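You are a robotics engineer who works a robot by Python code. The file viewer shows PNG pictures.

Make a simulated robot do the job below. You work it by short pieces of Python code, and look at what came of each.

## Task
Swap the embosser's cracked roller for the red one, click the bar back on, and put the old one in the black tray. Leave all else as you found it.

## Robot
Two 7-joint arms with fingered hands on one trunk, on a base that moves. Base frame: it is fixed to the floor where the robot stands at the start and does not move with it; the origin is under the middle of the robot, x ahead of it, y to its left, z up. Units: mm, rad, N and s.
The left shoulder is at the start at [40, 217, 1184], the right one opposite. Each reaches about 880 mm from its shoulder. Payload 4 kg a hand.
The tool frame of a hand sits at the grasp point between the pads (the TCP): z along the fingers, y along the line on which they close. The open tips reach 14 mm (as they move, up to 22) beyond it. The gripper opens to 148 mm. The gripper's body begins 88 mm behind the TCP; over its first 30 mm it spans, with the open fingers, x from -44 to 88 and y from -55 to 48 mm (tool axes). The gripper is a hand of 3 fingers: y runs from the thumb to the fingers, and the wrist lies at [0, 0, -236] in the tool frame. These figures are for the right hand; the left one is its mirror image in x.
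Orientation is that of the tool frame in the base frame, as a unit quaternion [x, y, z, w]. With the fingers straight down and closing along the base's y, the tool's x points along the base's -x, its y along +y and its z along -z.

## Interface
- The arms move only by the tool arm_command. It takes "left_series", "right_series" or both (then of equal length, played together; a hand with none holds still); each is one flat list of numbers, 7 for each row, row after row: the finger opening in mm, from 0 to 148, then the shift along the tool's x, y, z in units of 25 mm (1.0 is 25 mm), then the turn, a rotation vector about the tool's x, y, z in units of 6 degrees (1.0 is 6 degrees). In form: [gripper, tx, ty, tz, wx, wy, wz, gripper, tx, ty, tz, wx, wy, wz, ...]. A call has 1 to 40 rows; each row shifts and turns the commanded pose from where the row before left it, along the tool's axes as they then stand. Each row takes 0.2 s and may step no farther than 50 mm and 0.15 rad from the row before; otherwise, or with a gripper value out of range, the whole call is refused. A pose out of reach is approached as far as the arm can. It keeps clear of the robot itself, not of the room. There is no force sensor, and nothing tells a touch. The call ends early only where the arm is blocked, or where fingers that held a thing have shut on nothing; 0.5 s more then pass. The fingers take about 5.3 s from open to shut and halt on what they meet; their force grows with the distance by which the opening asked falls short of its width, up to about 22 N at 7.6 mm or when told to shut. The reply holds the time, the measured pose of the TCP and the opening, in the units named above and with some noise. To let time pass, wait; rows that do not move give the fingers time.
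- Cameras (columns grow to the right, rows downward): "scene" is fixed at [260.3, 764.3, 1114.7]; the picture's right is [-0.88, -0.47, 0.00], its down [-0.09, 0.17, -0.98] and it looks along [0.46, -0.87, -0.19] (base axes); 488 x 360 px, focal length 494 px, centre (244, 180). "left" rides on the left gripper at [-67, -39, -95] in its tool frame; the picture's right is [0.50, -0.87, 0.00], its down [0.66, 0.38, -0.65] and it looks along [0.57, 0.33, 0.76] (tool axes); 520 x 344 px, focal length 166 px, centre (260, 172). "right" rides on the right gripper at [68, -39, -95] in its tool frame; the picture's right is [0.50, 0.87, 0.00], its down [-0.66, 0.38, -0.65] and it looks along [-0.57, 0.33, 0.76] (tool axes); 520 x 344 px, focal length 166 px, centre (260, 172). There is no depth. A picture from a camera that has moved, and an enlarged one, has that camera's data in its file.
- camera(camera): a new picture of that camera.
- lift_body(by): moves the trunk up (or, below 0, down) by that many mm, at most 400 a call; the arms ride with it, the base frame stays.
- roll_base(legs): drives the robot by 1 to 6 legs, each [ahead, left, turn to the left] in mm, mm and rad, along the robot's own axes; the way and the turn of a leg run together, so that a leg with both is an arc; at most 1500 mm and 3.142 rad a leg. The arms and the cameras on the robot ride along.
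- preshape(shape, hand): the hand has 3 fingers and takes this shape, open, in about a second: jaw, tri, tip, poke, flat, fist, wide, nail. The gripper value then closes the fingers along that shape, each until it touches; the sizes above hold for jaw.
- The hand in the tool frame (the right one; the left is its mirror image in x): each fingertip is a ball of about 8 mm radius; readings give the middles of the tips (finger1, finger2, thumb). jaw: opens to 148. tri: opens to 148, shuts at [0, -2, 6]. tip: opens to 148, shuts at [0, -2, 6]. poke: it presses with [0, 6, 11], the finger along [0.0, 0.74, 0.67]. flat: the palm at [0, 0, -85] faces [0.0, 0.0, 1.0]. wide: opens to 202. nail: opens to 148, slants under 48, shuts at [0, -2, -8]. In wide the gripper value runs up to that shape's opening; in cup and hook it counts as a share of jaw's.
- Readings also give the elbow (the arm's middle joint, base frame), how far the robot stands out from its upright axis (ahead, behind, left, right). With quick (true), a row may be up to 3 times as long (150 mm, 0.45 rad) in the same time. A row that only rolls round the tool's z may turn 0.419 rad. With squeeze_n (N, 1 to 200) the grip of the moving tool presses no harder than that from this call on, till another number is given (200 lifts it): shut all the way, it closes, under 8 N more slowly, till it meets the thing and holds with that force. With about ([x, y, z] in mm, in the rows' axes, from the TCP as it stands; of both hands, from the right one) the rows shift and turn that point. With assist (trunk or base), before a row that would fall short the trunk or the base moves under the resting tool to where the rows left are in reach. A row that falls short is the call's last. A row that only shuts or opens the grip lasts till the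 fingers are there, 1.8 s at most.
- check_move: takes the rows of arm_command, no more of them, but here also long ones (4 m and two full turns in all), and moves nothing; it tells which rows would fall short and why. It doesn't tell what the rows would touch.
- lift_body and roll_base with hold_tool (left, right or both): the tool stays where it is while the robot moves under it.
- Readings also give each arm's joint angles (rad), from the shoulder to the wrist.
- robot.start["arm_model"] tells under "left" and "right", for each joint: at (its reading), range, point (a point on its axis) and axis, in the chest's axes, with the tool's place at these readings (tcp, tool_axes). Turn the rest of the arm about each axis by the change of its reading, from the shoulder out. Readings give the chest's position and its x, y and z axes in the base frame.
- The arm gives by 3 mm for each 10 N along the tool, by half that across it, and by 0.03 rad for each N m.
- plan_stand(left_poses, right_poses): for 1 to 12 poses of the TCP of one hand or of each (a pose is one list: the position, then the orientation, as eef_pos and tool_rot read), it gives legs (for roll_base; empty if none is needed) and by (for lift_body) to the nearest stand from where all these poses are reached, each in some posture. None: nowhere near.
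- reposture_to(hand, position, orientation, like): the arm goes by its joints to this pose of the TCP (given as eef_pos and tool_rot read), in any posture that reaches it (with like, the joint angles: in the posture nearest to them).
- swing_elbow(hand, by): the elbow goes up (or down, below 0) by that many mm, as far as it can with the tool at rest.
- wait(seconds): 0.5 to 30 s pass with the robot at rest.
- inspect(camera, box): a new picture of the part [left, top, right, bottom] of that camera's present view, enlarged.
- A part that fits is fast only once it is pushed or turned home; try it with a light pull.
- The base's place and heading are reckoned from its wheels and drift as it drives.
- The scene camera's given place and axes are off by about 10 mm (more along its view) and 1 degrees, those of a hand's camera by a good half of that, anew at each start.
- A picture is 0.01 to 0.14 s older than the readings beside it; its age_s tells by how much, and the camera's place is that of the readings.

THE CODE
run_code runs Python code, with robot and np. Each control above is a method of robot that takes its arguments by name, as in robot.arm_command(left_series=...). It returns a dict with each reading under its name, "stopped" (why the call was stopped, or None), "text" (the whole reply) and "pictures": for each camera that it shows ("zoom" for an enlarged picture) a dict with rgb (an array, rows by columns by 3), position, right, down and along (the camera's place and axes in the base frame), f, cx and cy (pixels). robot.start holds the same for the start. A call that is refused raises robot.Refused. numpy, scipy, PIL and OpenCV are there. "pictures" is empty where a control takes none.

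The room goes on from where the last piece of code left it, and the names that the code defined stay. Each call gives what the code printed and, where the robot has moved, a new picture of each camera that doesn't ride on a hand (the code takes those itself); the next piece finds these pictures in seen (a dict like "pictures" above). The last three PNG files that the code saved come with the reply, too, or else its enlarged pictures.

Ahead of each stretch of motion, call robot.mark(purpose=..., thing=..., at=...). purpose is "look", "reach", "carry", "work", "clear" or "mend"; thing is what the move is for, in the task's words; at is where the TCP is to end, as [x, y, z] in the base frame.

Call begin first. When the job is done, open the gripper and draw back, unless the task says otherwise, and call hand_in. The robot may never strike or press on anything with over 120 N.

Request:
begin()

```text
The code runs in /workdir/runs/start0.
time: 0.0
left_eef_pos: [353.5, 283.6, 1003.7]
left_tool_rot: [0.0, 1.0, 0.0, 0.0]
left_width: 148.0
left_shape: jaw
left_fingertips: [[-71.3, 41.0, 4.9], [72.0, 41.3, 5.6], [0.3, -81.3, 6.5]]
left_joint angles: [1.503, 1.094, -1.253, 2.323, -2.211, 2.225, -1.124]
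left_elbow: [234.0, 529.4, 1180.5]
right_eef_pos: [444.0, -86.2, 1054.9]
right_tool_rot: [0.001, 1.0, 0.0, -0.001]
right_width: 147.9
right_shape: jaw
right_fingertips: [[70.8, 41.4, 5.7], [-70.7, 40.6, 5.8], [0.3, -81.5, 7.0]]
right_joint angles: [1.738, 0.466, -1.433, 1.88, -2.103, 2.138, 2.272]
right_elbow: [373.3, -352.8, 1246.1]
trunk travel left (down, up): [-355.0, 151.0]
robot x, y, heading: [-0.5, -0.3, -0.001]
stands out: [527.0, 276.0, 597.0, 416.0]
chest position: [4.2, 0.0, 1182.8]
chest axes: [[1.0, 0.0, -0.0042], [0.0, 1.0, -0.001], [0.0042, 0.001, 1.0]]
at 0 s; pictures: scene
```

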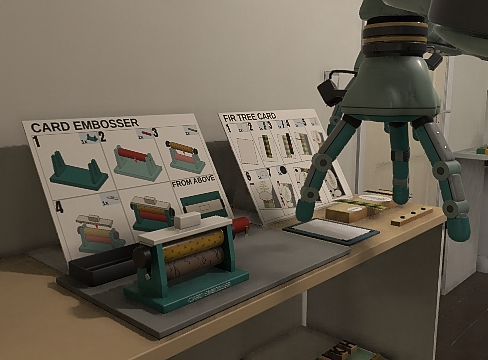

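```python
from PIL import Image
import numpy as np
def save(p,name,scale=1):
    im=Image.fromarray(np.asarray(p['rgb']).astype(np.uint8))
    if scale!=1: im=im.resize((int(im.width*scale),int(im.height*scale)),Image.LANCZOS)
    im.save(name)
r=robot.inspect(camera='scene',box=[110,190,270,320]); p=r['pictures']['zoom']; print(p['rgb'].shape,{k:v for k,v in p.items() if k!='rgb'}); save(p,'a.png')
r=robot.inspect(camera='scene',box=[15,105,240,275]); p=r['pictures']['zoom']; save(p,'b.png')
r=robot.camera(camera='left'); p=r['pictures']['left']; save(p,'c.png',2);print({k:v for k,v in p.items() if k!='rgb'})
print(robot.start.keys())
print(robot.start['arm_model'])
```

```text
(360, 488, 3) {'position': array([ 260.3,  764.3, 1114.7]), 'right': array([-0.8825, -0.4704,  0.    ]), 'down': array([-0.088 ,  0.165 , -0.9824]), 'along': array([ 0.4621, -0.8669, -0.187 ]), 'f': 1369.5, 'cx': 393.5, 'cy': -27.7, 'age_s': 0.043}
{'position': array([ 420.7,  244.4, 1098.8]), 'right': array([-4.999e-01, -8.661e-01, -5.000e-04]), 'down': array([-0.6552,  0.3778,  0.6543]), 'along': array([-0.5665,  0.3273, -0.7562]), 'f': 166.0, 'cx': 260.0, 'cy': 172.0, 'age_s': 0.027}
dict_keys(['stopped', 'text', 'time', 'left_eef_pos', 'left_tool_rot', 'left_width', 'left_shape', 'left_fingertips', 'left_joint angles', 'left_elbow', 'right_eef_pos', 'right_tool_rot', 'right_width', 'right_shape', 'right_fingertips', 'right_joint angles', 'right_elbow', 'trunk travel left (down, up)', 'robot x, y, heading', 'stands out', 'chest position', 'chest axes', 'pictures', 'arm_model'])
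{'left': {'at': [1.5022, 1.09502, -1.2528, 2.32373, -2.21133, 2.2246, -1.12347], 'range': [[-1.15192, 2.96706], [-0.40143, 2.56563], [-2.56563, 2.56563], [0.03491, 2.51327], [-2.86234, 2.86234], [-2.86234, 2.86234], [-3.00197, 3.00197]], 'point': [[35.1, 145.3, 1.1], [35.1, 215.4, 1.2], [85.1, 312.8, -2.0], [227.9, 527.0, -1.6], [283.9, 455.3, 21.5], [343.7, 280.5, 60.7], [344.2, 280.5, 5.7]], 'axis': [[0.0, -1.0, -0.001], [0.0645, -0.001, 0.9979], [-0.4571, -0.889, 0.0287], [0.2161, -0.1422, -0.966], [-0.317, 0.9255, -0.2072], [0.3708, 0.7802, 0.5038], [-0.0073, -0.0011, 1.0]], 'slides': [False, False, False, False, False, False, False], 'tcp': [345.5, 280.7, -175.0], 'tool_axes': [[-1.0, -0.0002, -0.0073], [-0.0002, 1.0, 0.0011], [0.0073, 0.0011, -1.0]]}, 'right': {'at': [1.73782, 0.46635, -1.43379, 1.87902, -2.10312, 2.1375, 2.27329], 'range': [[-1.15192, 2.96706], [-0.40143, 2.56563], [-2.56563, 2.56563], [0.03491, 2.51327], [-2.86234, 2.86234], [-2.86234, 2.86234], [-3.00197, 3.00197]], 'point': [[35.1, -147.6, 0.8], [35.1, -217.7, 0.8], [131.5, -267.0, 17.4], [369.0, -355.4, 62.5], [409.5, -273.2, 82.6], [433.8, -88.2, 112.0], [434.2, -88.0, 57.0]], 'axis': [[0.0, -1.0, -0.001], [0.1703, 0.001, -0.9854], [0.8802, -0.4498, 0.1517], [-0.2293, -0.123, 0.9656], [0.129, 0.9794, 0.1554], [-0.5546, 0.6634, -0.5023], [0.0064, 0.0022, -1.0]], 'slides': [False, False, False, False, False, False, False], 'tcp': [435.3, -87.6, -123.7], 'tool_axes': [[-1.0, 0.0025, -0.0064], [0.0025, 1.0, 0.0022], [0.0064, 0.0022, -1.0]]}}
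at 0 s; pictures: a.png, b.png, c.png
```

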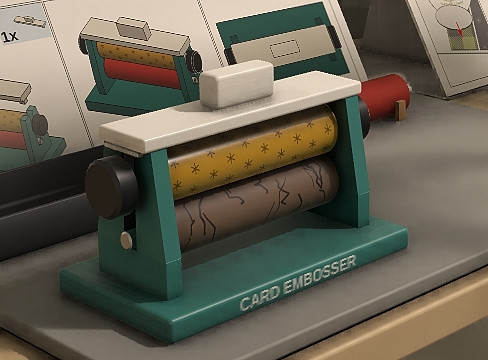

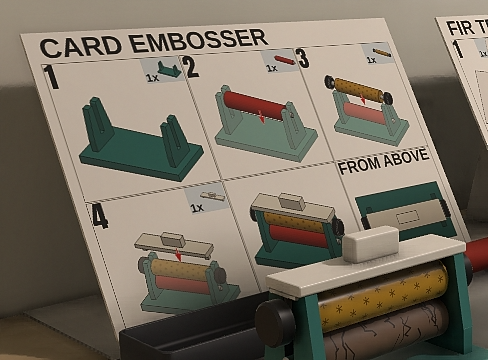

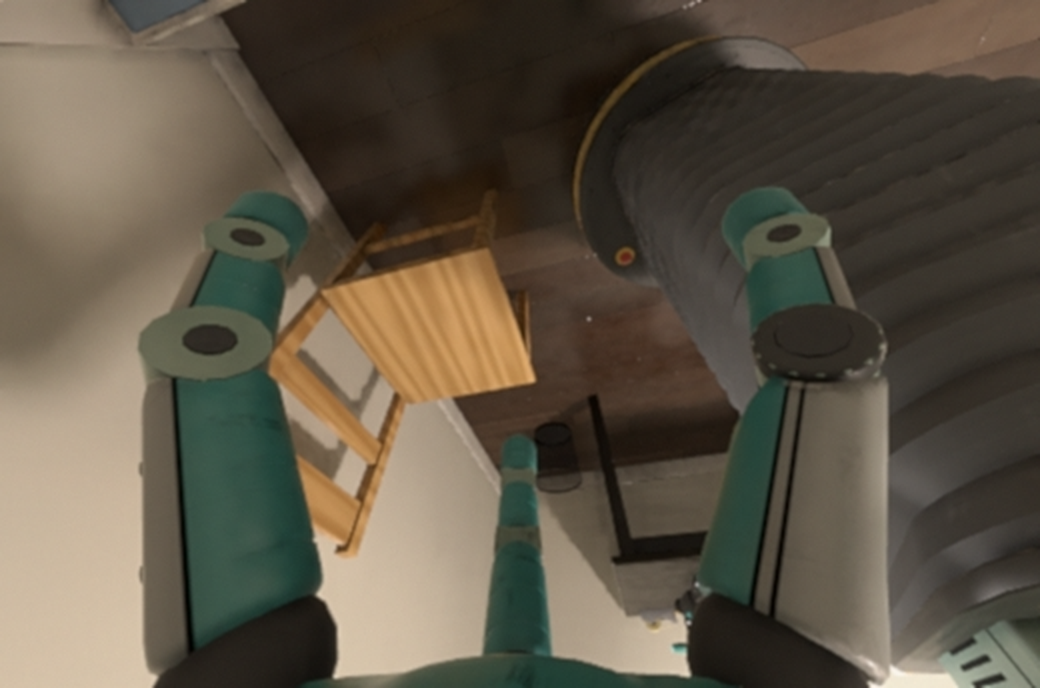

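```python
def zoom(cam,box,name=None,scale=2):
    r=robot.inspect(camera=cam,box=box); p=r['pictures']['zoom']
    if name: save(p,name,scale)
    return p
def mosaic(ps,name,cols=2,scale=1.5):
    ims=[Image.fromarray(np.asarray(p['rgb']).astype(np.uint8)) for p in ps]
    w=max(i.width for i in ims);h=max(i.height for i in ims)
    rows=(len(ims)+cols-1)//cols
    M=Image.new('RGB',(w*cols,h*rows))
    for k,i in enumerate(ims): M.paste(i,((k%cols)*w,(k//cols)*h))
    M=M.resize((int(M.width*scale),int(M.height*scale)),Image.LANCZOS); M.save(name)
mosaic([zoom('scene',b) for b in ([35,130,120,200],[100,125,180,190],[150,120,220,180],[60,192,140,262])],'a.png')
mosaic([zoom('scene',b) for b in ([115,182,195,242],[165,172,245,232],[200,195,280,255],[55,232,145,298])],'b.png')
r=robot.camera(camera='right'); p=r['pictures']['right']; save(p,'c.png',2);print({k:v for k,v in p.items() if k!='rgb'})
```

```text
{'position': array([ 377.1, -123.9, 1150. ]), 'right': array([-4.967e-01,  8.679e-01,  4.000e-04]), 'down': array([0.6578, 0.3762, 0.6525]), 'along': array([ 0.5662,  0.3244, -0.7578]), 'f': 166.0, 'cx': 260.0, 'cy': 172.0, 'age_s': 0.031}
at 0 s; pictures: a.png, b.png, c.png
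```

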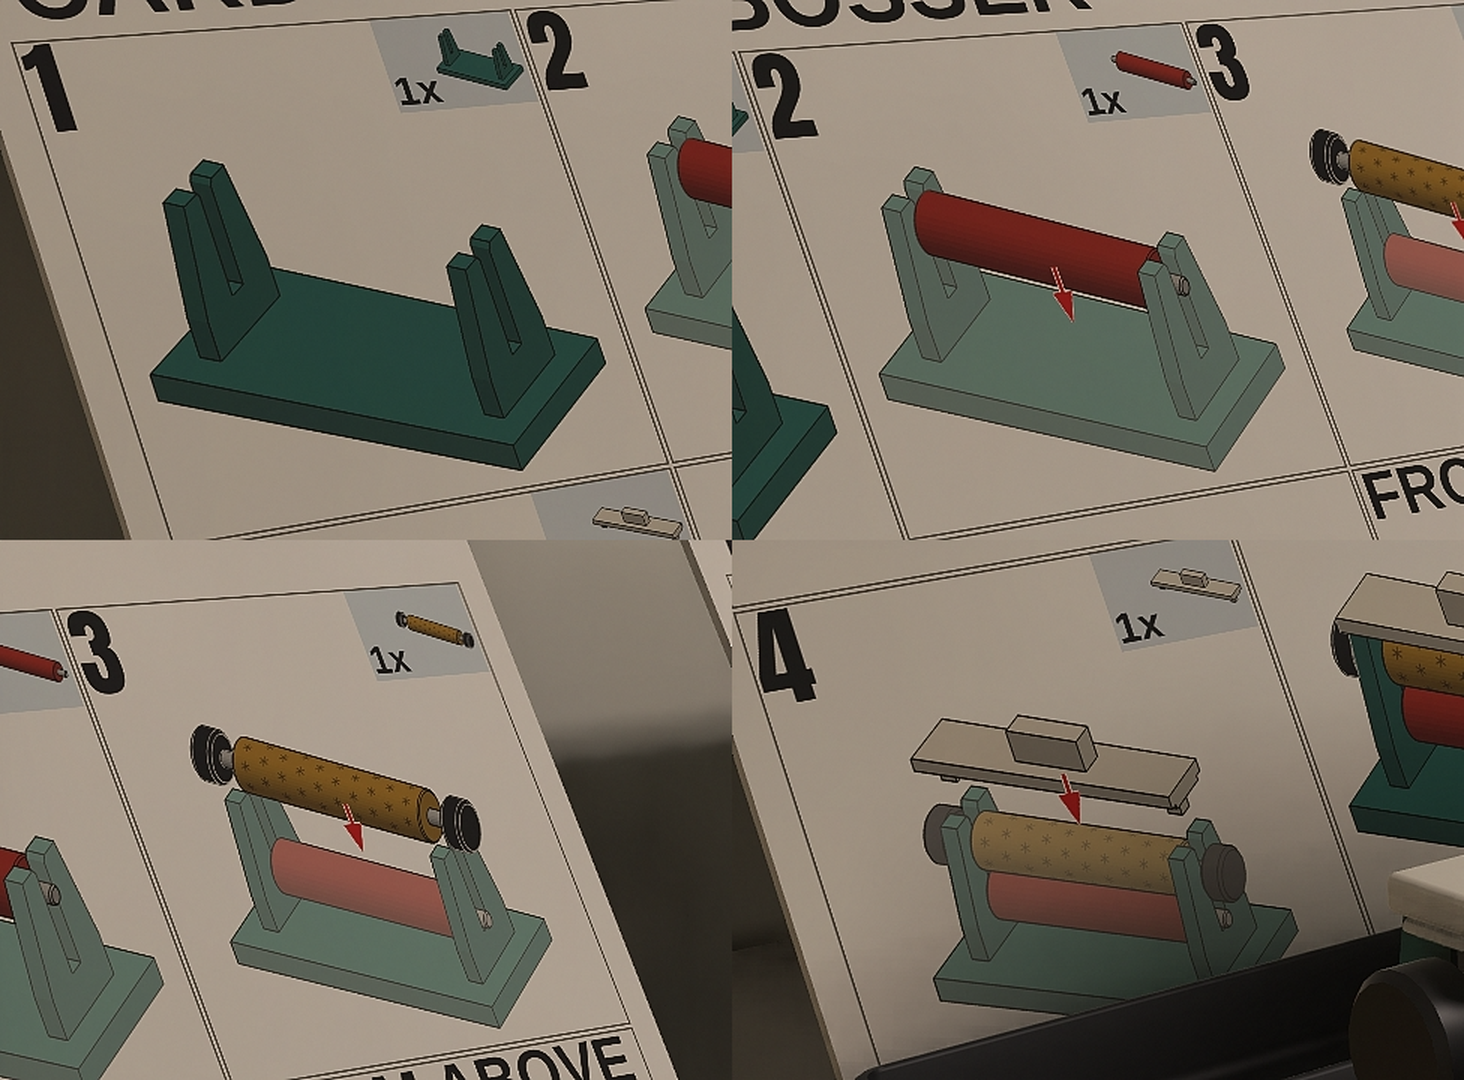

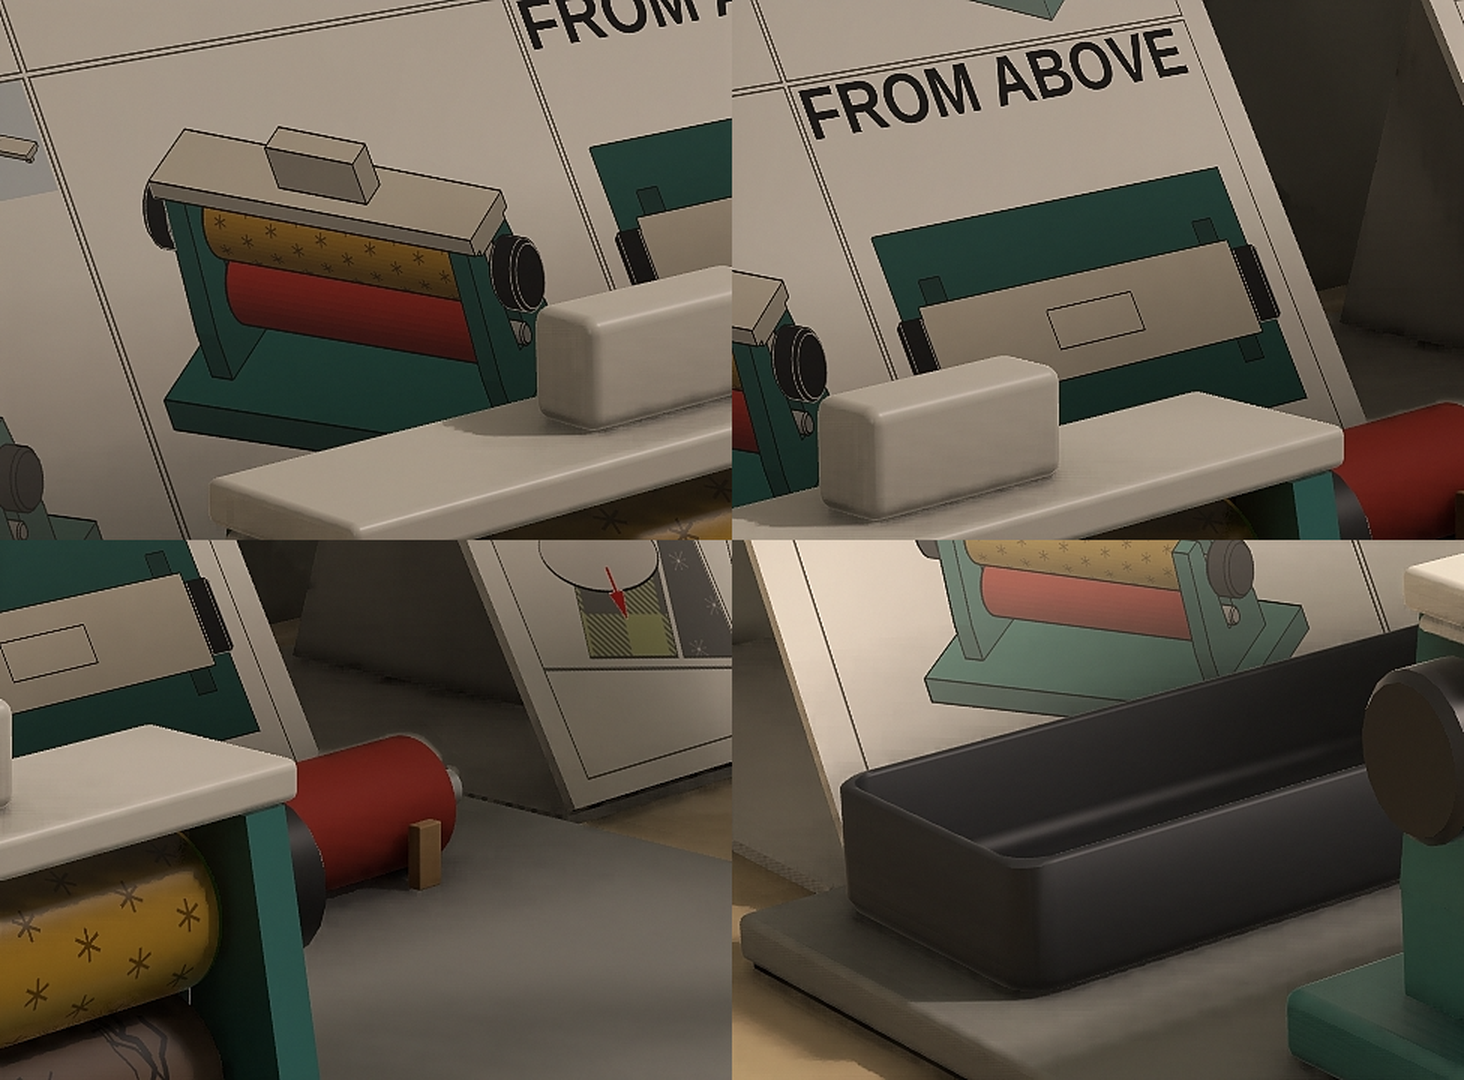

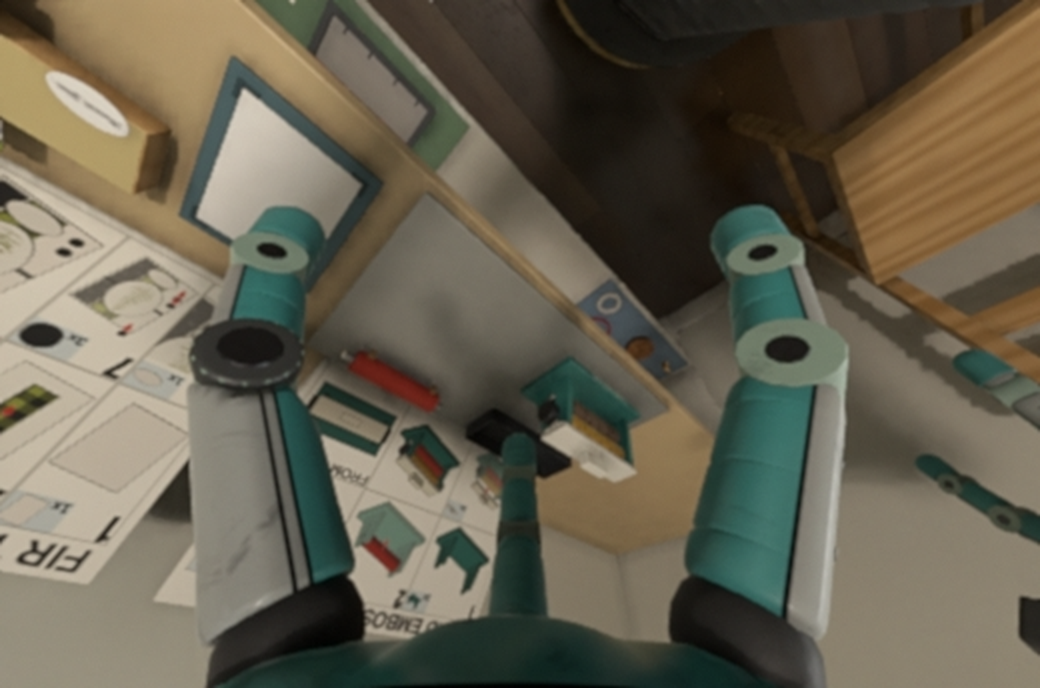

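```python
R0=zoom('right',[245,165,345,250],'a.png',2)
R1=zoom('right',[140,85,345,250],'b.png',2)
S0=robot.camera(camera='scene')['pictures']['scene']; save(S0,'c.png',3)
for p in (R0,R1): print(p['rgb'].shape,{k:v for k,v in p.items() if k!='rgb'})
```

```text
(344, 520, 3) {'position': array([ 377.1, -123.9, 1150. ]), 'right': array([-4.967e-01,  8.679e-01,  4.000e-04]), 'down': array([0.6578, 0.3762, 0.6525]), 'along': array([ 0.5662,  0.3244, -0.7578]), 'f': 671.8, 'cx': 118.4, 'cy': 28.3, 'age_s': 0.031}
(344, 520, 3) {'position': array([ 377.1, -123.9, 1150. ]), 'right': array([-4.967e-01,  8.679e-01,  4.000e-04]), 'down': array([0.6578, 0.3762, 0.6525]), 'along': array([ 0.5662,  0.3244, -0.7578]), 'f': 346.1, 'cx': 296.5, 'cy': 181.4, 'age_s': 0.031}
at 0 s; pictures: a.png, b.png, c.png
```

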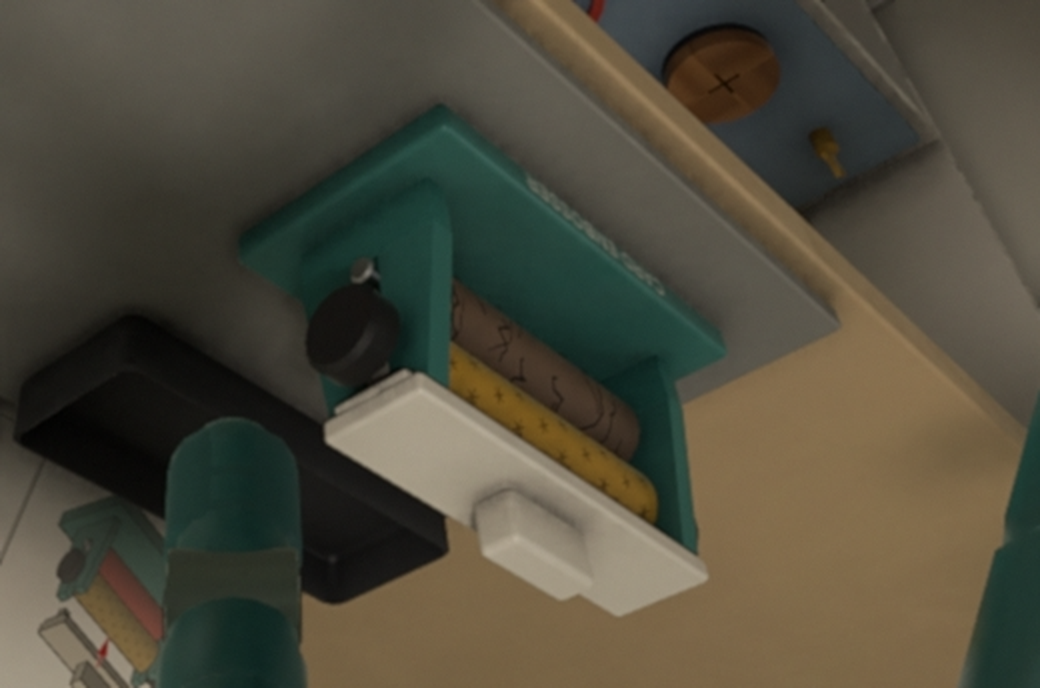

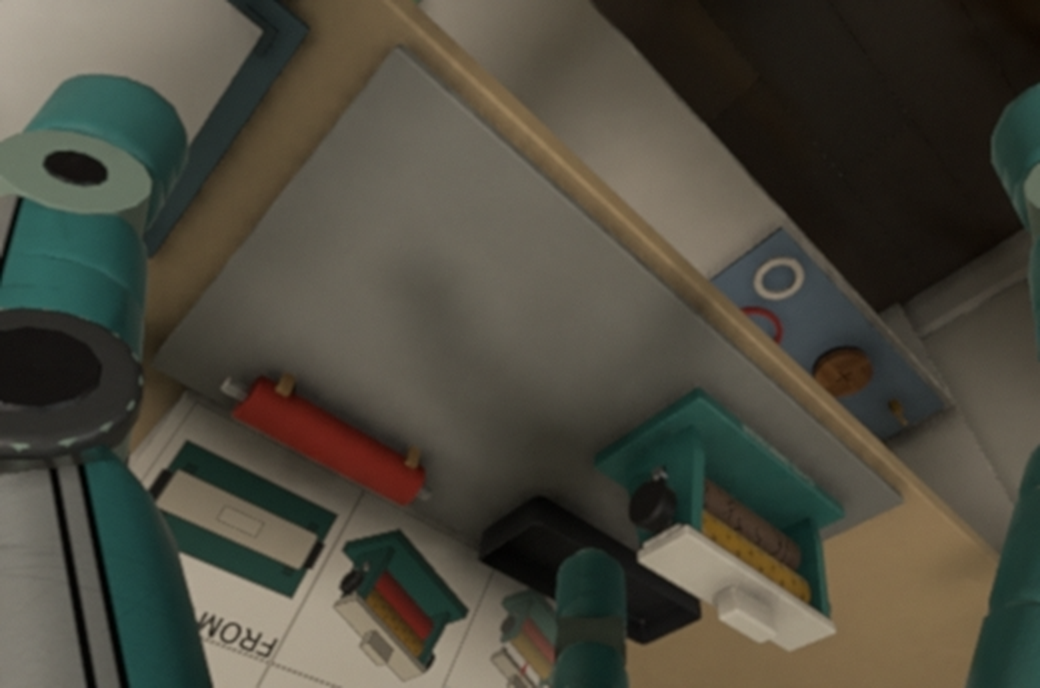

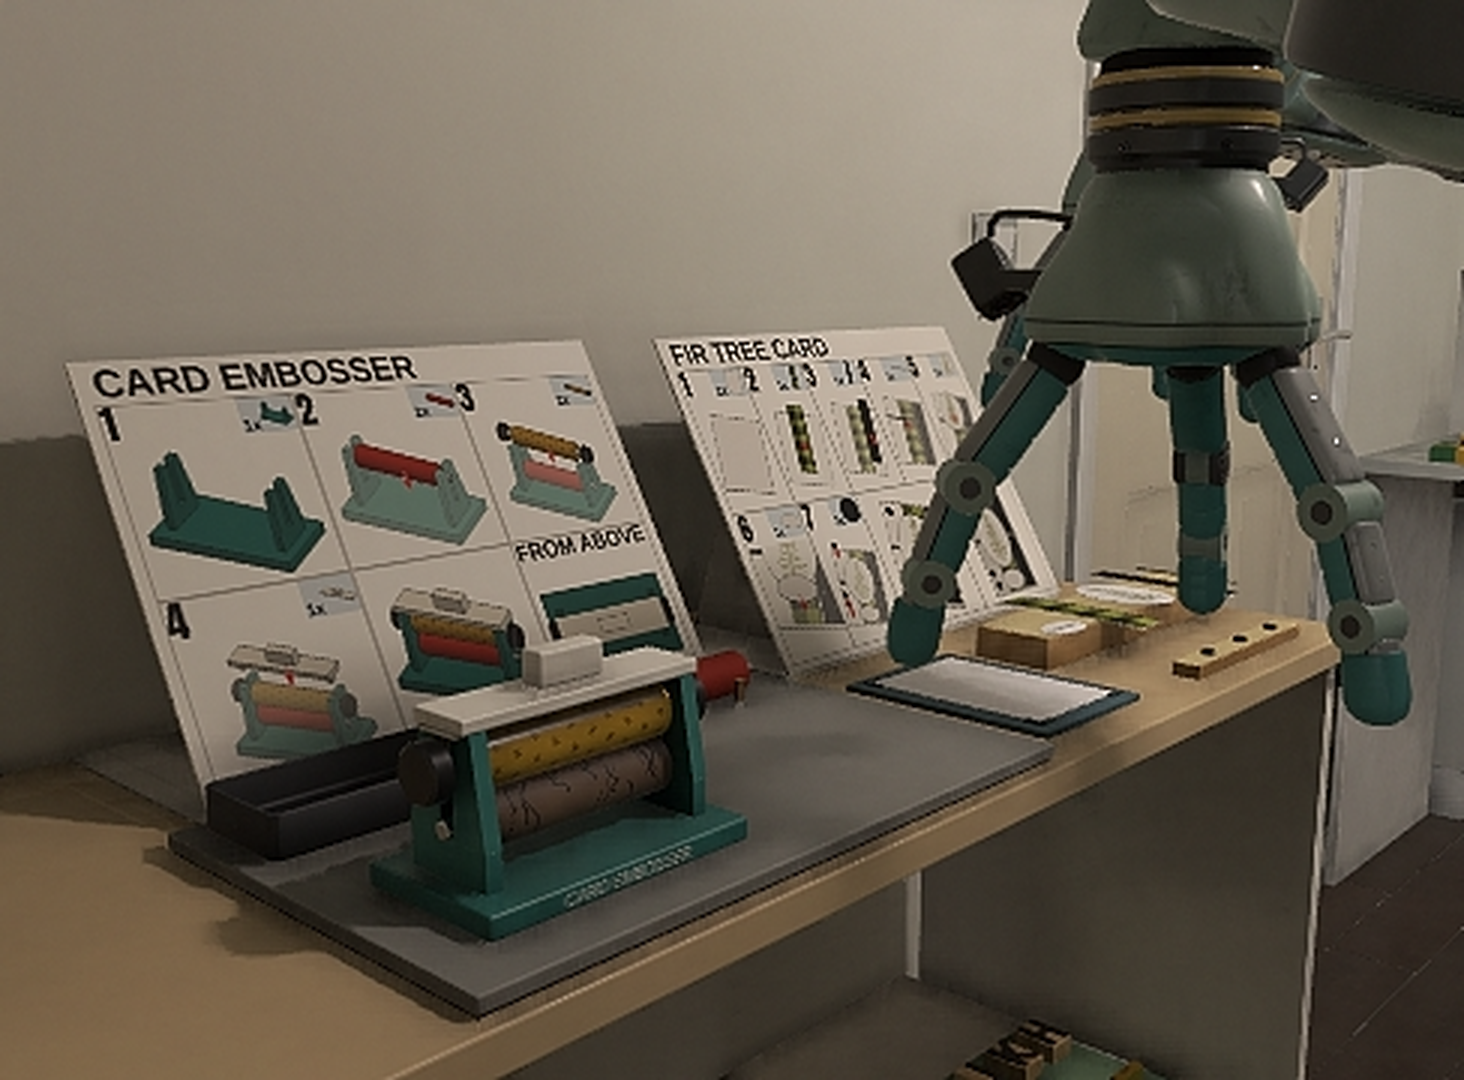

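```python
from PIL import ImageDraw
def grid(p,name,scale=2,step=50,gain=1.0):
    a=np.asarray(p['rgb']).astype(float)
    a=255*(a/255)**(1/gain)
    im=Image.fromarray(a.clip(0,255).astype(np.uint8)); im=im.resize((int(im.width*scale),int(im.height*scale)),Image.LANCZOS)
    im.save(name); return im
S1=zoom('scene',[115,205,260,320]); grid(S1,'a.png',3,gain=1.3)
S2=zoom('scene',[120,220,200,280]); grid(S2,'b.png',2,gain=1.4)
R2=zoom('right',[255,175,325,245]); grid(R2,'c.png',3,gain=1.3)
```

```text
at 0 s; pictures: a.png, b.png, c.png
```

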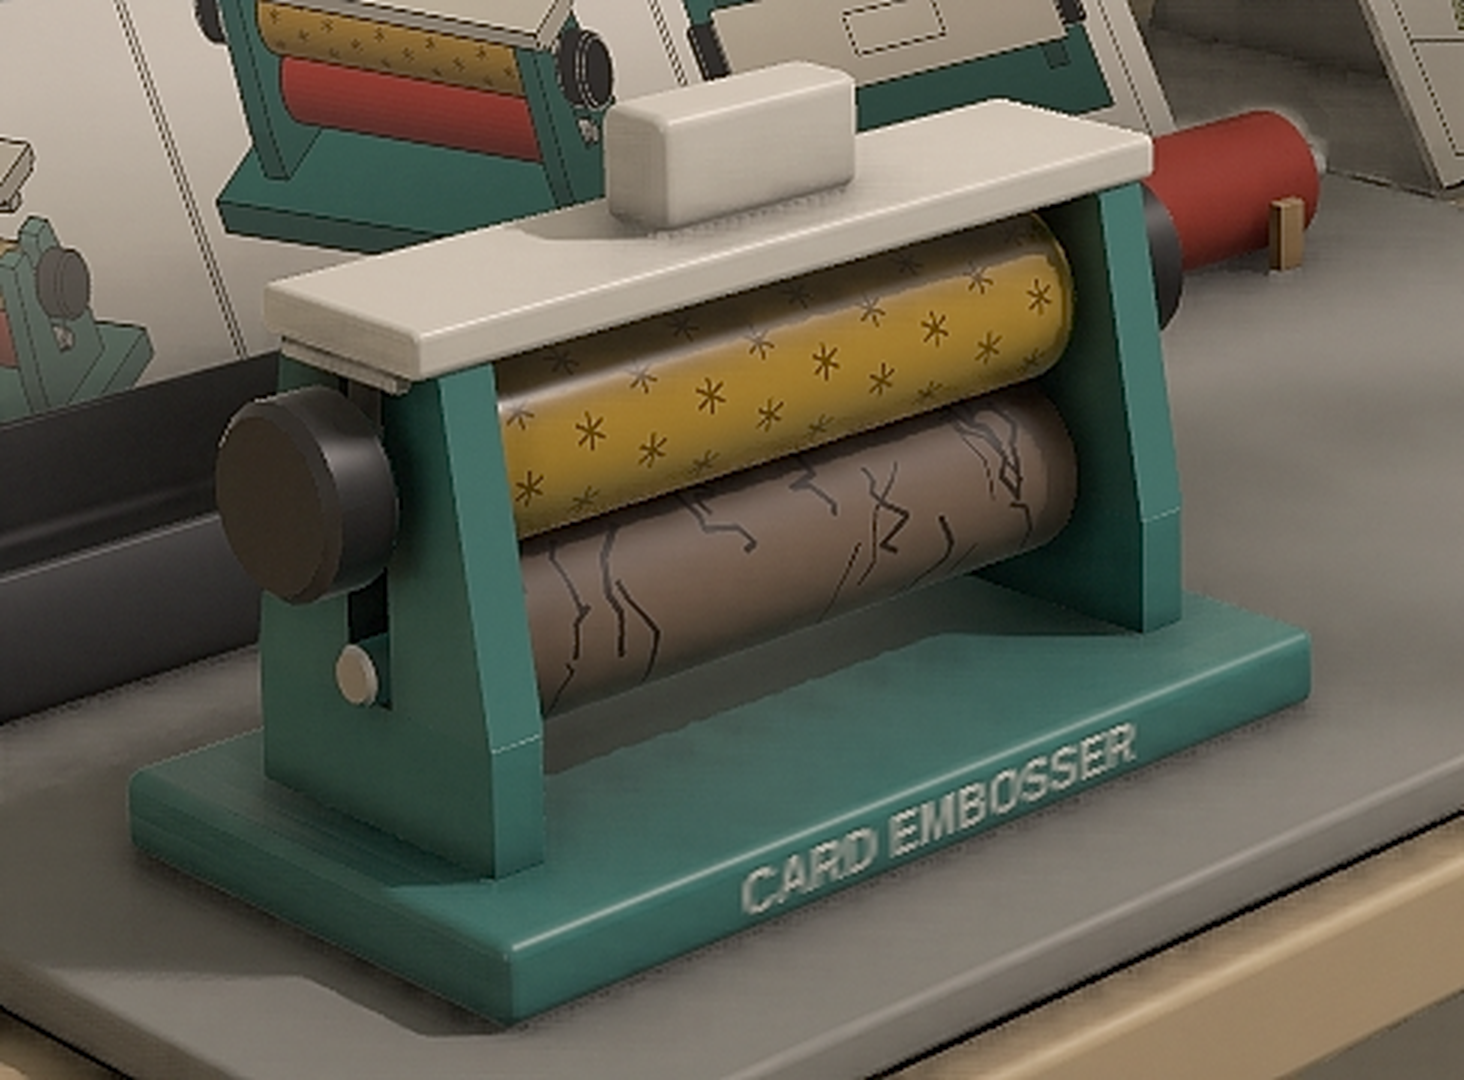

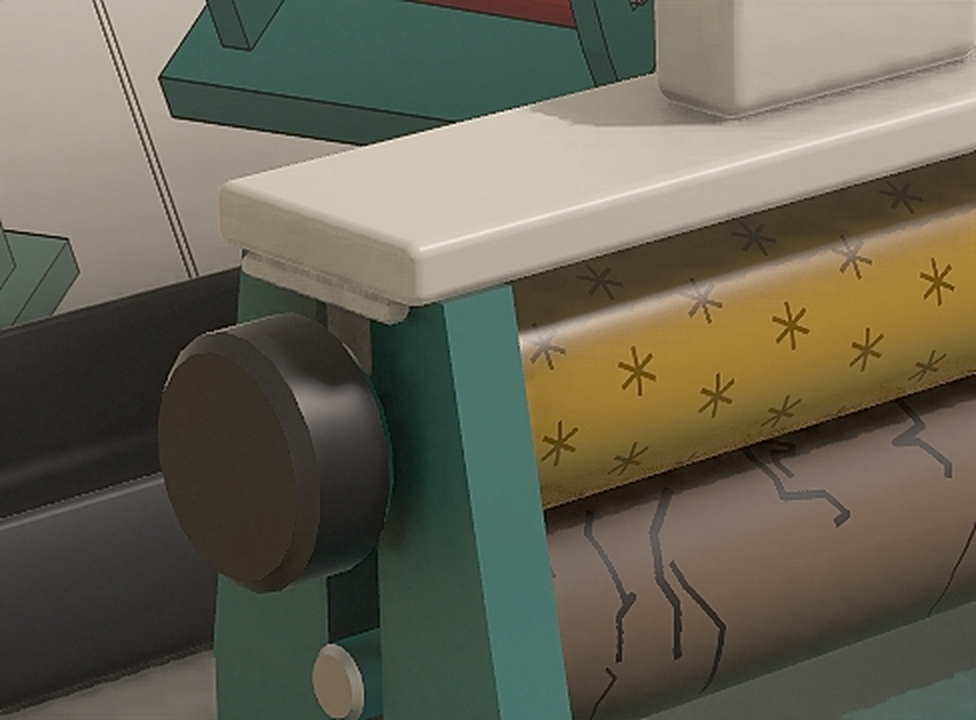

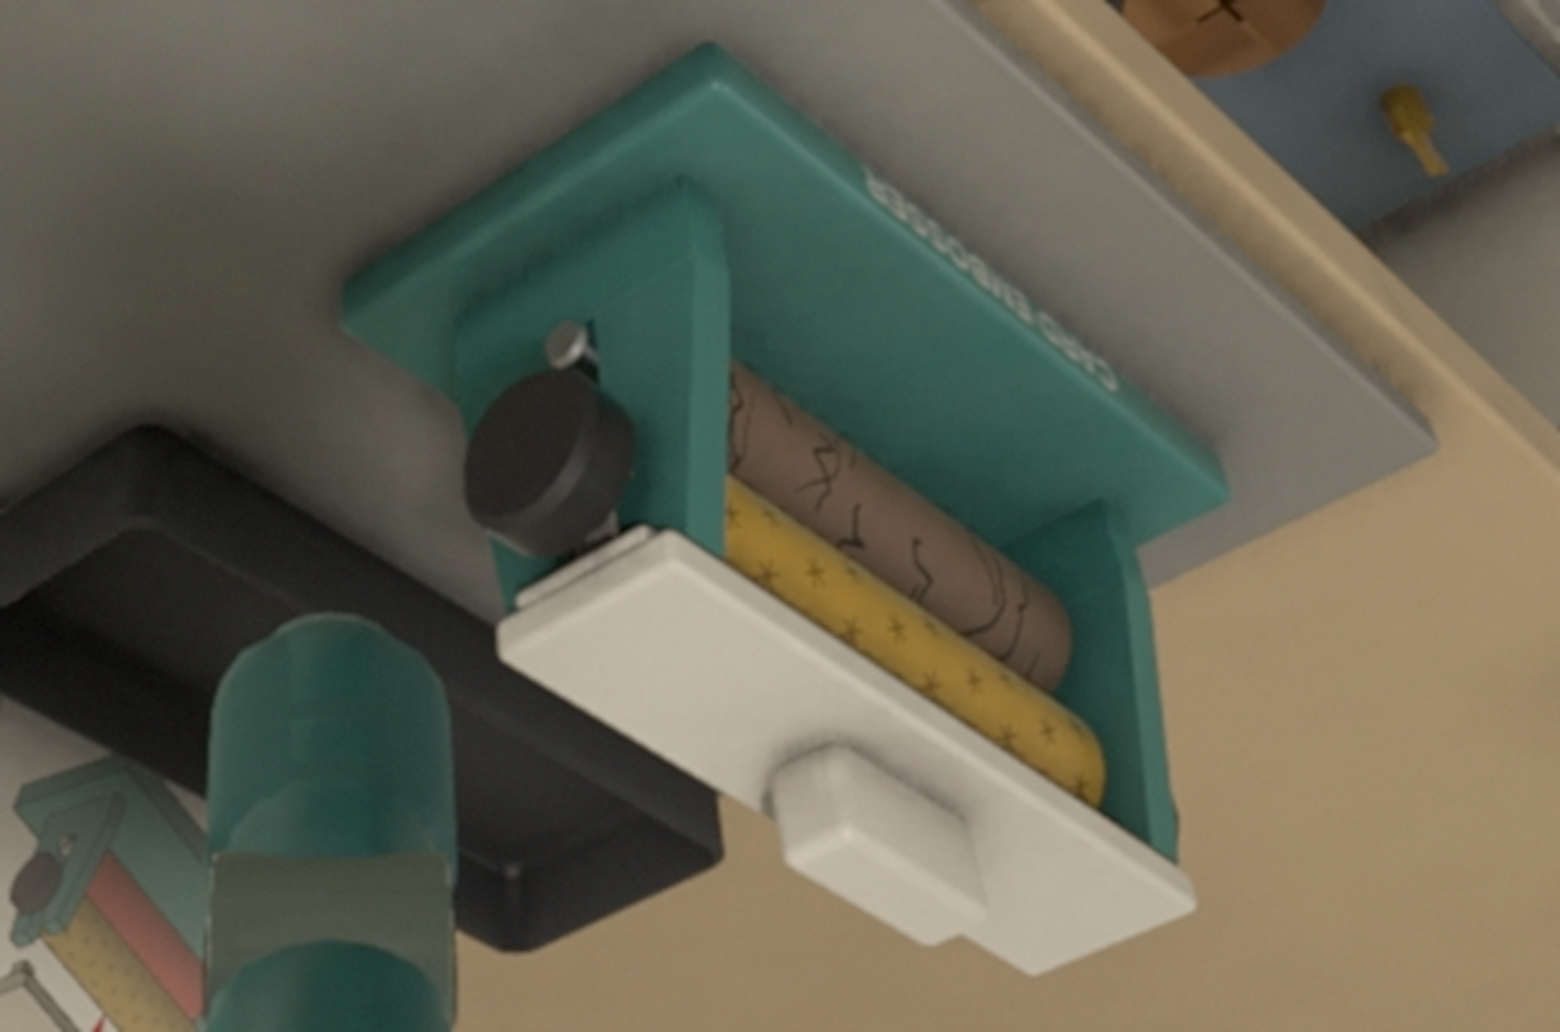

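```python
def ray(p,u,v,s=1):
    u=u/s; v=v/s
    d=np.array(p['right'])*(u-p['cx'])/p['f']+np.array(p['down'])*(v-p['cy'])/p['f']+np.array(p['along'])
    return np.array(p['position'],float),d/np.linalg.norm(d)
def tri(*rs):
    A=np.zeros((3,3));b=np.zeros(3)
    for o,d in rs:
        M=np.eye(3)-np.outer(d,d);A+=M;b+=M@o
    x=np.linalg.solve(A,b)
    return x,[round(float(np.linalg.norm(np.cross(x-o,d))),1) for o,d in rs]
def onz(r,z):
    o,d=r; return o+d*(z-o[2])/d[2]
def proj(p,X,s=1):
    X=np.asarray(X,float)-p['position']
    z=X@p['along']
    return np.stack([(X@p['right']/z*p['f']+p['cx'])*s,(X@p['down']/z*p['f']+p['cy'])*s],-1)
np.set_printoptions(precision=1,suppress=True)
pairs={'barFL':((418,340),(1197,908)),'barBL':((264,286),(1033,977)),'barFR':((1152,137),(674,566)),'barBR':((997,97),(497,657)),
'baseFL':((513,950),(1231,497)),'baseFR':((1311,632),(716,85)),'baseFRb':((1311,697),(710,40)),
'hFL':((665,122),(987,918)),'hFR':((855,74),(848,830)),'hBL':((605,104),(930,947)),'hBR':((800,60),(785,862))}
P={}
for k,(a,b) in pairs.items():
    P[k],e=tri(ray(S1,*a,3),ray(R2,*b,3)); print(k,P[k],e)
print('matFL',tri(ray(S0,478,1000,3),ray(R2,1440,447,3)))
print('matFR',tri(ray(S0,1053,745,3),ray(R1,399,50,2)))
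print('trayBL',tri(ray(S0,205,785,3),ray(R2,510,957,3)))
print('trayFL',tri(ray(S0,275,815,3),ray(R2,727,857,3)))
```

```text
barFL [681.8 243.5 907.2] [4.6, 4.6]
barBL [718.8 233.6 907.4] [4.5, 4.5]
barFR [642.4  93.1 906.1] [4.1, 4.1]
barBR [679.9  82.  905.8] [3.9, 3.9]
baseFL [655.6 259.5 822.2] [3.8, 3.8]
baseFR [611.8  92.2 820.6] [3.3, 3.3]
baseFRb [611.6  92.4 808.7] [3.1, 3.1]
hFL [678.9 183.9 926.4] [4.4, 4.4]
hFR [668.5 144.9 926. ] [3.9, 3.9]
hBL [692.1 181.4 926.8] [4.1, 4.1]
hBR [681.7 141.3 926.2] [4.2, 4.2]
matFL (array([630.9, 303.1, 808.6]), [3.8, 3.8])
matFR (array([ 511.8, -153.3,  801.7]), [0.3, 0.3])
trayBL (array([881.9, 217.4, 834.7]), [4.8, 4.8])
trayFL (array([811.7, 235.7, 836.1]), [4.5, 4.5])
at 0 s; pictures: none, as the robot has not moved
```

```python
L0=robot.camera(camera='left')['pictures']['left']
Rf=robot.camera(camera='right')['pictures']['right']
for a,b in [((325,290),(872,280)),((487,250),(832,155))]:
    print('chair',tri(ray(L0,*a,2),ray(Rf,*b,2)))
for a in [(325,290),(487,250),(535,380),(400,405)]: print('seat',onz(ray(L0,*a,2),450))
for a in [(872,280),(832,155)]: print('seatR',onz(ray(Rf,*a,2),450))
for a in [(490,192),(378,228)]: print('foot',onz(ray(L0,*a,2),0))
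for a in [(735,120)]: print('footR',onz(ray(Rf,*a,2),0))
zm=803
for k,a in dict(matFR=(399,50),matBR=(157,365),matFL=(903,497),cardR=(187,393),edge1=(410,0),edge2=(1000,555)).items(): print(k,onz(ray(R1,*a,2),zm))
for k,a in dict(redR=(228,385),redL=(428,496)).items(): print(k,onz(ray(R1,*a,2),zm+14))
for k,a in dict(trayFR=(539,527),trayBR=(479,558),trayFL=(702,617),trayBL=(642,645)).items(): print(k,onz(ray(R1,*a,2),zm+28))
for z in (0,100,300,450):
  print(z,[onz(ray(R1,*a,2),z) for a in [(590,0),(880,310)]])
T1=zoom('scene',[280,170,361,230]);T2=zoom('scene',[360,160,441,220]);T3=zoom('scene',[407,190,488,250]);T4=zoom('scene',[310,80,440,176])
mosaic([T1,T2,T3,T4],'a.png')
st0=dict(robot.start)
```

```text
chair (array([297.6, 849.6, 420.4]), [7.9, 7.9])
chair (array([199.8, 453.1, 450.8]), [6.9, 6.9])
seat [295.6 827.2 450. ]
seat [192.4 455.6 450. ]
seat [-204.3  556.   450. ]
seat [-95.8 968.7 450. ]
seatR [308.  805.1 450. ]
seatR [206.5 450.2 450. ]
foot [190.3 486.5   0. ]
foot [282.6 875.8   0. ]
footR [185.8 483.5   0. ]
matFR [ 511.6 -153.2  803. ]
matBR [ 781.6 -225.4  803. ]
matFL [636.2 308.3 803. ]
cardR [ 798.6 -203.9  803. ]
edge1 [ 488.4 -156.2  803. ]
edge2 [652.1 441.5 803. ]
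redR [ 760.8 -178.6  817. ]
redL [804.3 -23.9 817. ]
trayFR [779.6  59.1 831. ]
trayBR [840.4  35.9 831. ]
trayFL [826.3 245.  831. ]
trayBL [895.5 225.9 831. ]
0 [array([610.9,   5.2,   0. ]), array([818.8, 809.8,   0. ])]
100 [array([590.6,  -6. , 100. ]), array([780.3, 728.6, 100. ])]
300 [array([549.9, -28.5, 300. ]), array([703.5, 566.2, 300. ])]
450 [array([519.4, -45.3, 450. ]), array([645.9, 444.4, 450. ])]
at 0 s; pictures: a.png
```

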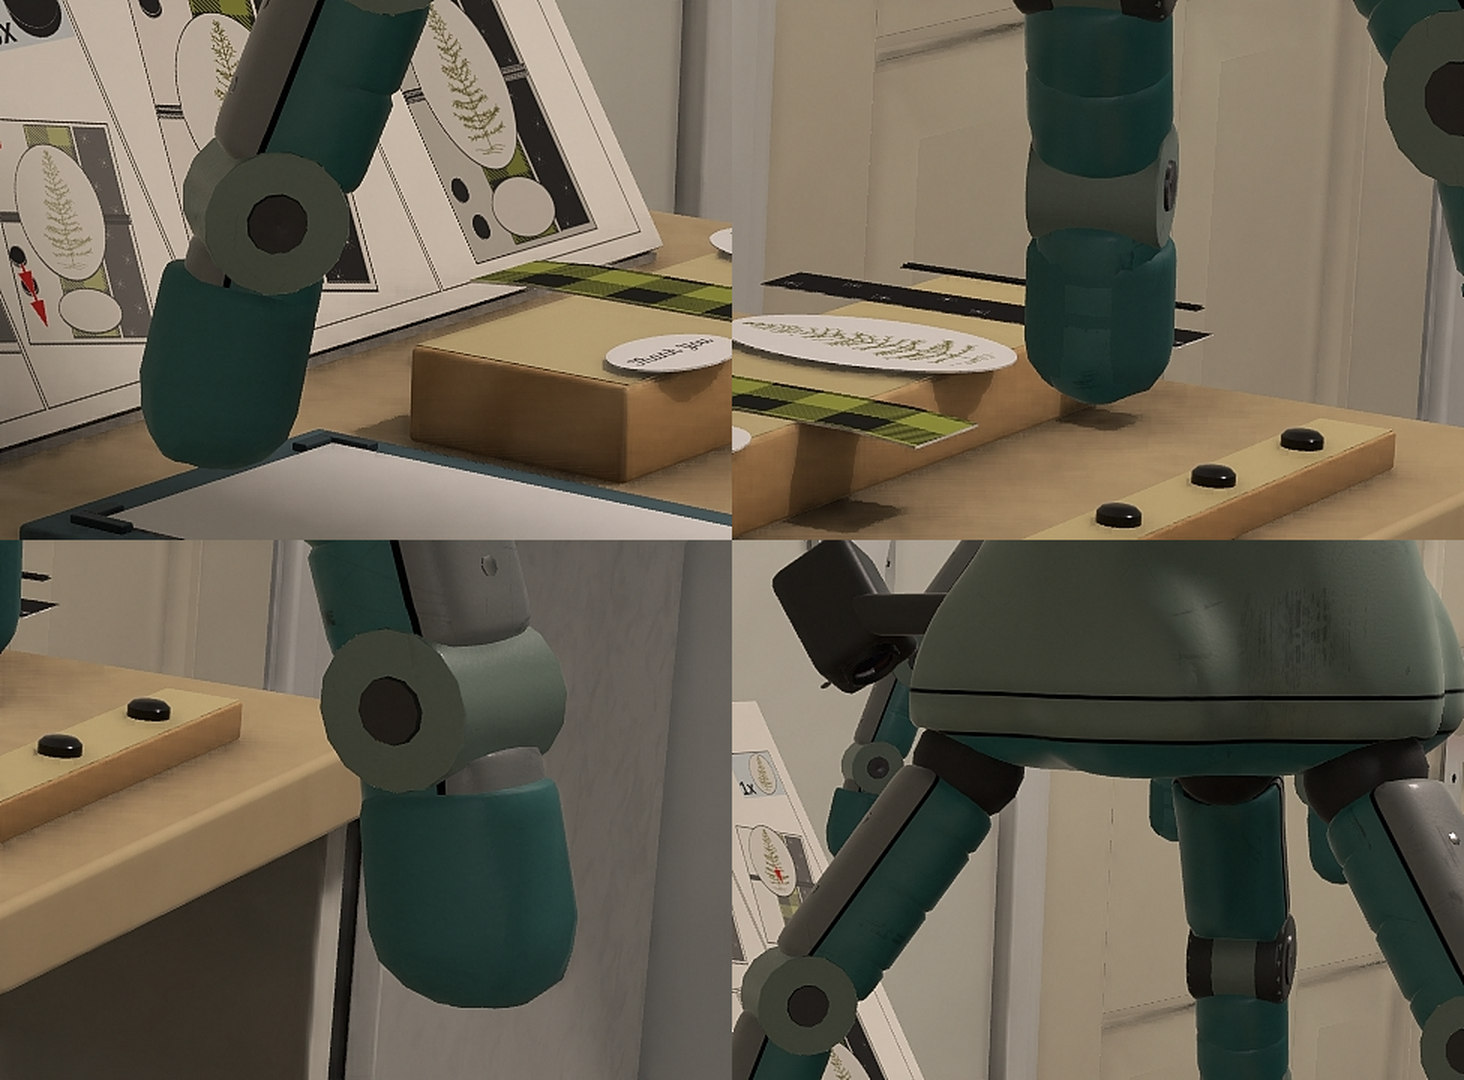

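```python
from scipy.spatial.transform import Rotation as Rot
from scipy.optimize import least_squares
def pose(st,h): return np.array(st[h+'_eef_pos'],float),Rot.from_quat(st[h+'_tool_rot']).as_matrix()
def tips(st,h):
    p,R=pose(st,h); return p+np.array(st[h+'_fingertips'])@R.T
tl=tips(st0,'left');tr=tips(st0,'right')
print(proj(T1,tl[0],1.5),proj(T2,tl[2],1.5),proj(T3,tl[1],1.5),proj(T4,tr,1.5), T1['f'],T4['f'])
AM=robot.start['arm_model']
def fk(h,q):
    m=AM[h];R=np.eye(3);t=np.zeros(3);pts=[]
    for i in range(7):
        a=np.array(m['axis'][i]);a=a/np.linalg.norm(a);p=np.array(m['point'][i])
        pts.append(R@p+t)
        Ri=Rot.from_rotvec(a*(q[i]-m['at'][i])).as_matrix()
        t=R@(p-Ri@p)+t;R=R@Ri
    return R@np.array(m['tcp'])+t,R@np.array(m['tool_axes']).T,np.array(pts)
def Rz(a): return Rot.from_euler('z',a).as_matrix()
D0=np.diag([-1.,1,-1])
def down(deg): return Rz(np.radians(deg))@D0
def ik(h,p,R,q0,base=(0,0,0),cz=1183):
    B=Rz(base[2]);pc=B.T@(np.array(p)-[base[0],base[1],0])-[4.2,0,cz];Rc=B.T@R
    rg=np.array(AM[h]['range'])
    def f(q):
        a,b,_=fk(h,q);return np.r_[a-pc,300*Rot.from_matrix(b@Rc.T).as_rotvec(),2*(q-q0)]
    s=least_squares(f,np.clip(q0,rg[:,0]+1e-3,rg[:,1]-1e-3),bounds=(rg[:,0],rg[:,1]))
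    el=B@(fk(h,s.x)[2][3]+[4.2,0,cz])+[base[0],base[1],0]
    return s.x,np.linalg.norm(s.fun[:6]),el
np.set_printoptions(precision=2,suppress=True)
for base in [(200,60,0),(200,80,-0.1),(215,110,-0.25),(190,20,0)]:
    print(base)
    q=np.array(AM['right']['at']);q[6]=0.5
    for p in [(680,163,920),(680,163,850),(835,140,825),(782,-101,825),(620,-40,830),(680,163,1000)]:
        q,e,el=ik('right',p,down(75.5),q,base);print(' R',p,q,round(e,1),el.round())
    q=np.array(AM['left']['at']);q[6]=0
    for p in [(680,163,880),(620,380,980)]:
        q,e,el=ik('left',p,down(75.5),q,base);print(' L',p,q,round(e,1),el.round())
qq=list(Rot.from_matrix(down(75.5)).as_quat())
r=robot.plan_stand(left_poses=[[680,163,880]+qq],right_poses=[list(p)+qq for p in [(680,163,850),(835,140,825),(782,-101,825),(620,-40,830)]]);print(r['text'])
```

```text
[250.7 339.4] [427.8 297.1] [564.3 343.5] [[649.4 274.7]
 [152.3 256.7]
 [479.7 242. ]] 2967.3 1854.5
(200, 60, 0)
 R (680, 163, 920) [ 1.45 -0.06 -1.49  1.33 -2.36  1.99  0.98] 0.0 [ 600. -104. 1144.]
 R (680, 163, 850) [ 1.32 -0.07 -1.54  1.28 -2.42  1.89  1.  ] 0.0 [ 591. -102. 1098.]
 R (835, 140, 825) [ 1.35 -0.37 -1.45  0.19 -2.3   1.62  0.34] 24.9 [ 562.    3. 1116.]
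 R (782, -101, 825) [ 1.35 -0.09 -1.44  0.03 -2.29  1.81 -0.19] 66.8 [ 593.  -96. 1110.]
 R (620, -40, 830) [ 1.28 -0.27 -1.53  0.03 -2.39  2.06 -0.12] 180.3 [ 570.  -30. 1089.]
 R (680, 163, 1000) [ 1.48 -0.1  -1.26  1.32 -2.63  2.37  0.74] 0.1 [ 599.  -94. 1161.]
 L (680, 163, 880) [ 1.28  0.48 -1.38  1.76 -2.51  2.06  0.3 ] 0.0 [ 565.  417. 1094.]
 L (620, 380, 980) [ 1.44  1.08 -1.3   2.04 -2.3   2.16 -0.06] 0.0 [ 436.  584. 1168.]
(200, 80, -0.1)
 R (680, 163, 920) [ 1.46 -0.14 -1.51  1.28 -2.34  1.97  0.92] 0.0 [ 579.  -98. 1147.]
 R (680, 163, 850) [ 1.33 -0.14 -1.55  1.23 -2.4   1.87  0.93] 0.0 [ 571.  -94. 1101.]
 R (835, 140, 825) [ 1.35 -0.4  -1.56  0.26 -2.2   1.59  0.35] 34.9 [ 550.   -3. 1115.]
 R (782, -101, 825) [ 1.37  0.31 -1.61  1.11 -2.21  1.68  0.46] 0.0 [ 557. -258. 1111.]
 R (620, -40, 830) [ 1.29  0.45 -1.6   1.89 -2.43  1.83  1.03] 0.0 [ 532. -304. 1090.]
 R (680, 163, 1000) [ 1.63 -0.14 -1.48  1.27 -2.23  2.05  0.87] 0.0 [ 580.  -97. 1208.]
 L (680, 163, 880) [ 1.25  0.55 -1.35  1.84 -2.52  2.08  0.38] 0.0 [ 588.  426. 1091.]
 L (620, 380, 980) [ 1.4   1.19 -1.25  2.13 -2.29  2.17  0.03] 0.0 [ 455.  600. 1166.]
(215, 110, -0.25)
 R (680, 163, 920) [ 1.46 -0.22 -1.53  1.28 -2.33  1.96  0.86] 0.0 [ 563.  -91. 1149.]
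 R (680, 163, 850) [ 1.33 -0.23 -1.58  1.23 -2.39  1.86  0.88] 0.0 [ 556.  -87. 1102.]
 R (835, 140, 825) [ 1.34 -0.4  -1.57  0.46 -2.23  1.6   0.41] 43.7 [ 548.  -24. 1111.]
 R (782, -101, 825) [ 1.37  0.16 -1.62  0.99 -2.2   1.68  0.34] 0.0 [ 539. -228. 1111.]
 R (620, -40, 830) [ 1.3   0.36 -1.61  1.84 -2.42  1.83  0.92] 0.0 [ 503. -293. 1090.]
 R (680, 163, 1000) [ 1.63 -0.22 -1.47  1.27 -2.23  2.05  0.81] 0.0 [ 564.  -90. 1207.]
 L (680, 163, 880) [ 1.2   0.67 -1.3   1.99 -2.55  2.12  0.53] 0.0 [ 635.  437. 1084.]
 L (620, 380, 980) [ 1.31  1.36 -1.15  2.32 -2.24  2.14  0.2 ] 0.0 [ 492.  624. 1170.]
(190, 20, 0)
 R (680, 163, 920) [ 1.47 -0.19 -1.51  1.12 -2.33  1.96  0.93] 0.0 [ 580.  -98. 1150.]
 R (680, 163, 850) [ 1.34 -0.21 -1.55  1.07 -2.39  1.85  0.94] 0.0 [ 572.  -94. 1105.]
 R (835, 140, 825) [ 1.36 -0.4  -1.55  0.22 -2.19  1.56  0.43] 46.5 [ 547.  -27. 1116.]
 R (782, -101, 825) [ 1.37  0.32 -1.61  1.15 -2.21  1.68  0.59] 0.0 [ 578. -285. 1112.]
 R (620, -40, 830) [ 1.3   0.4  -1.6   1.86 -2.42  1.83  1.15] 0.0 [ 564. -313. 1090.]
 R (680, 163, 1000) [ 1.64 -0.2  -1.49  1.11 -2.22  2.04  0.88] 0.0 [ 581.  -97. 1210.]
 L (680, 163, 880) [ 1.28  0.56 -1.37  1.76 -2.48  2.04  0.23] 0.0 [ 542.  406. 1099.]
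 L (620, 380, 980) [ 1.46  1.14 -1.32  1.95 -2.3   2.14 -0.2 ] 0.0 [ 407.  556. 1172.]
legs: [[300.0, 150.0, 0.0]]
by: -100.0
at 0 s; pictures: scene
```

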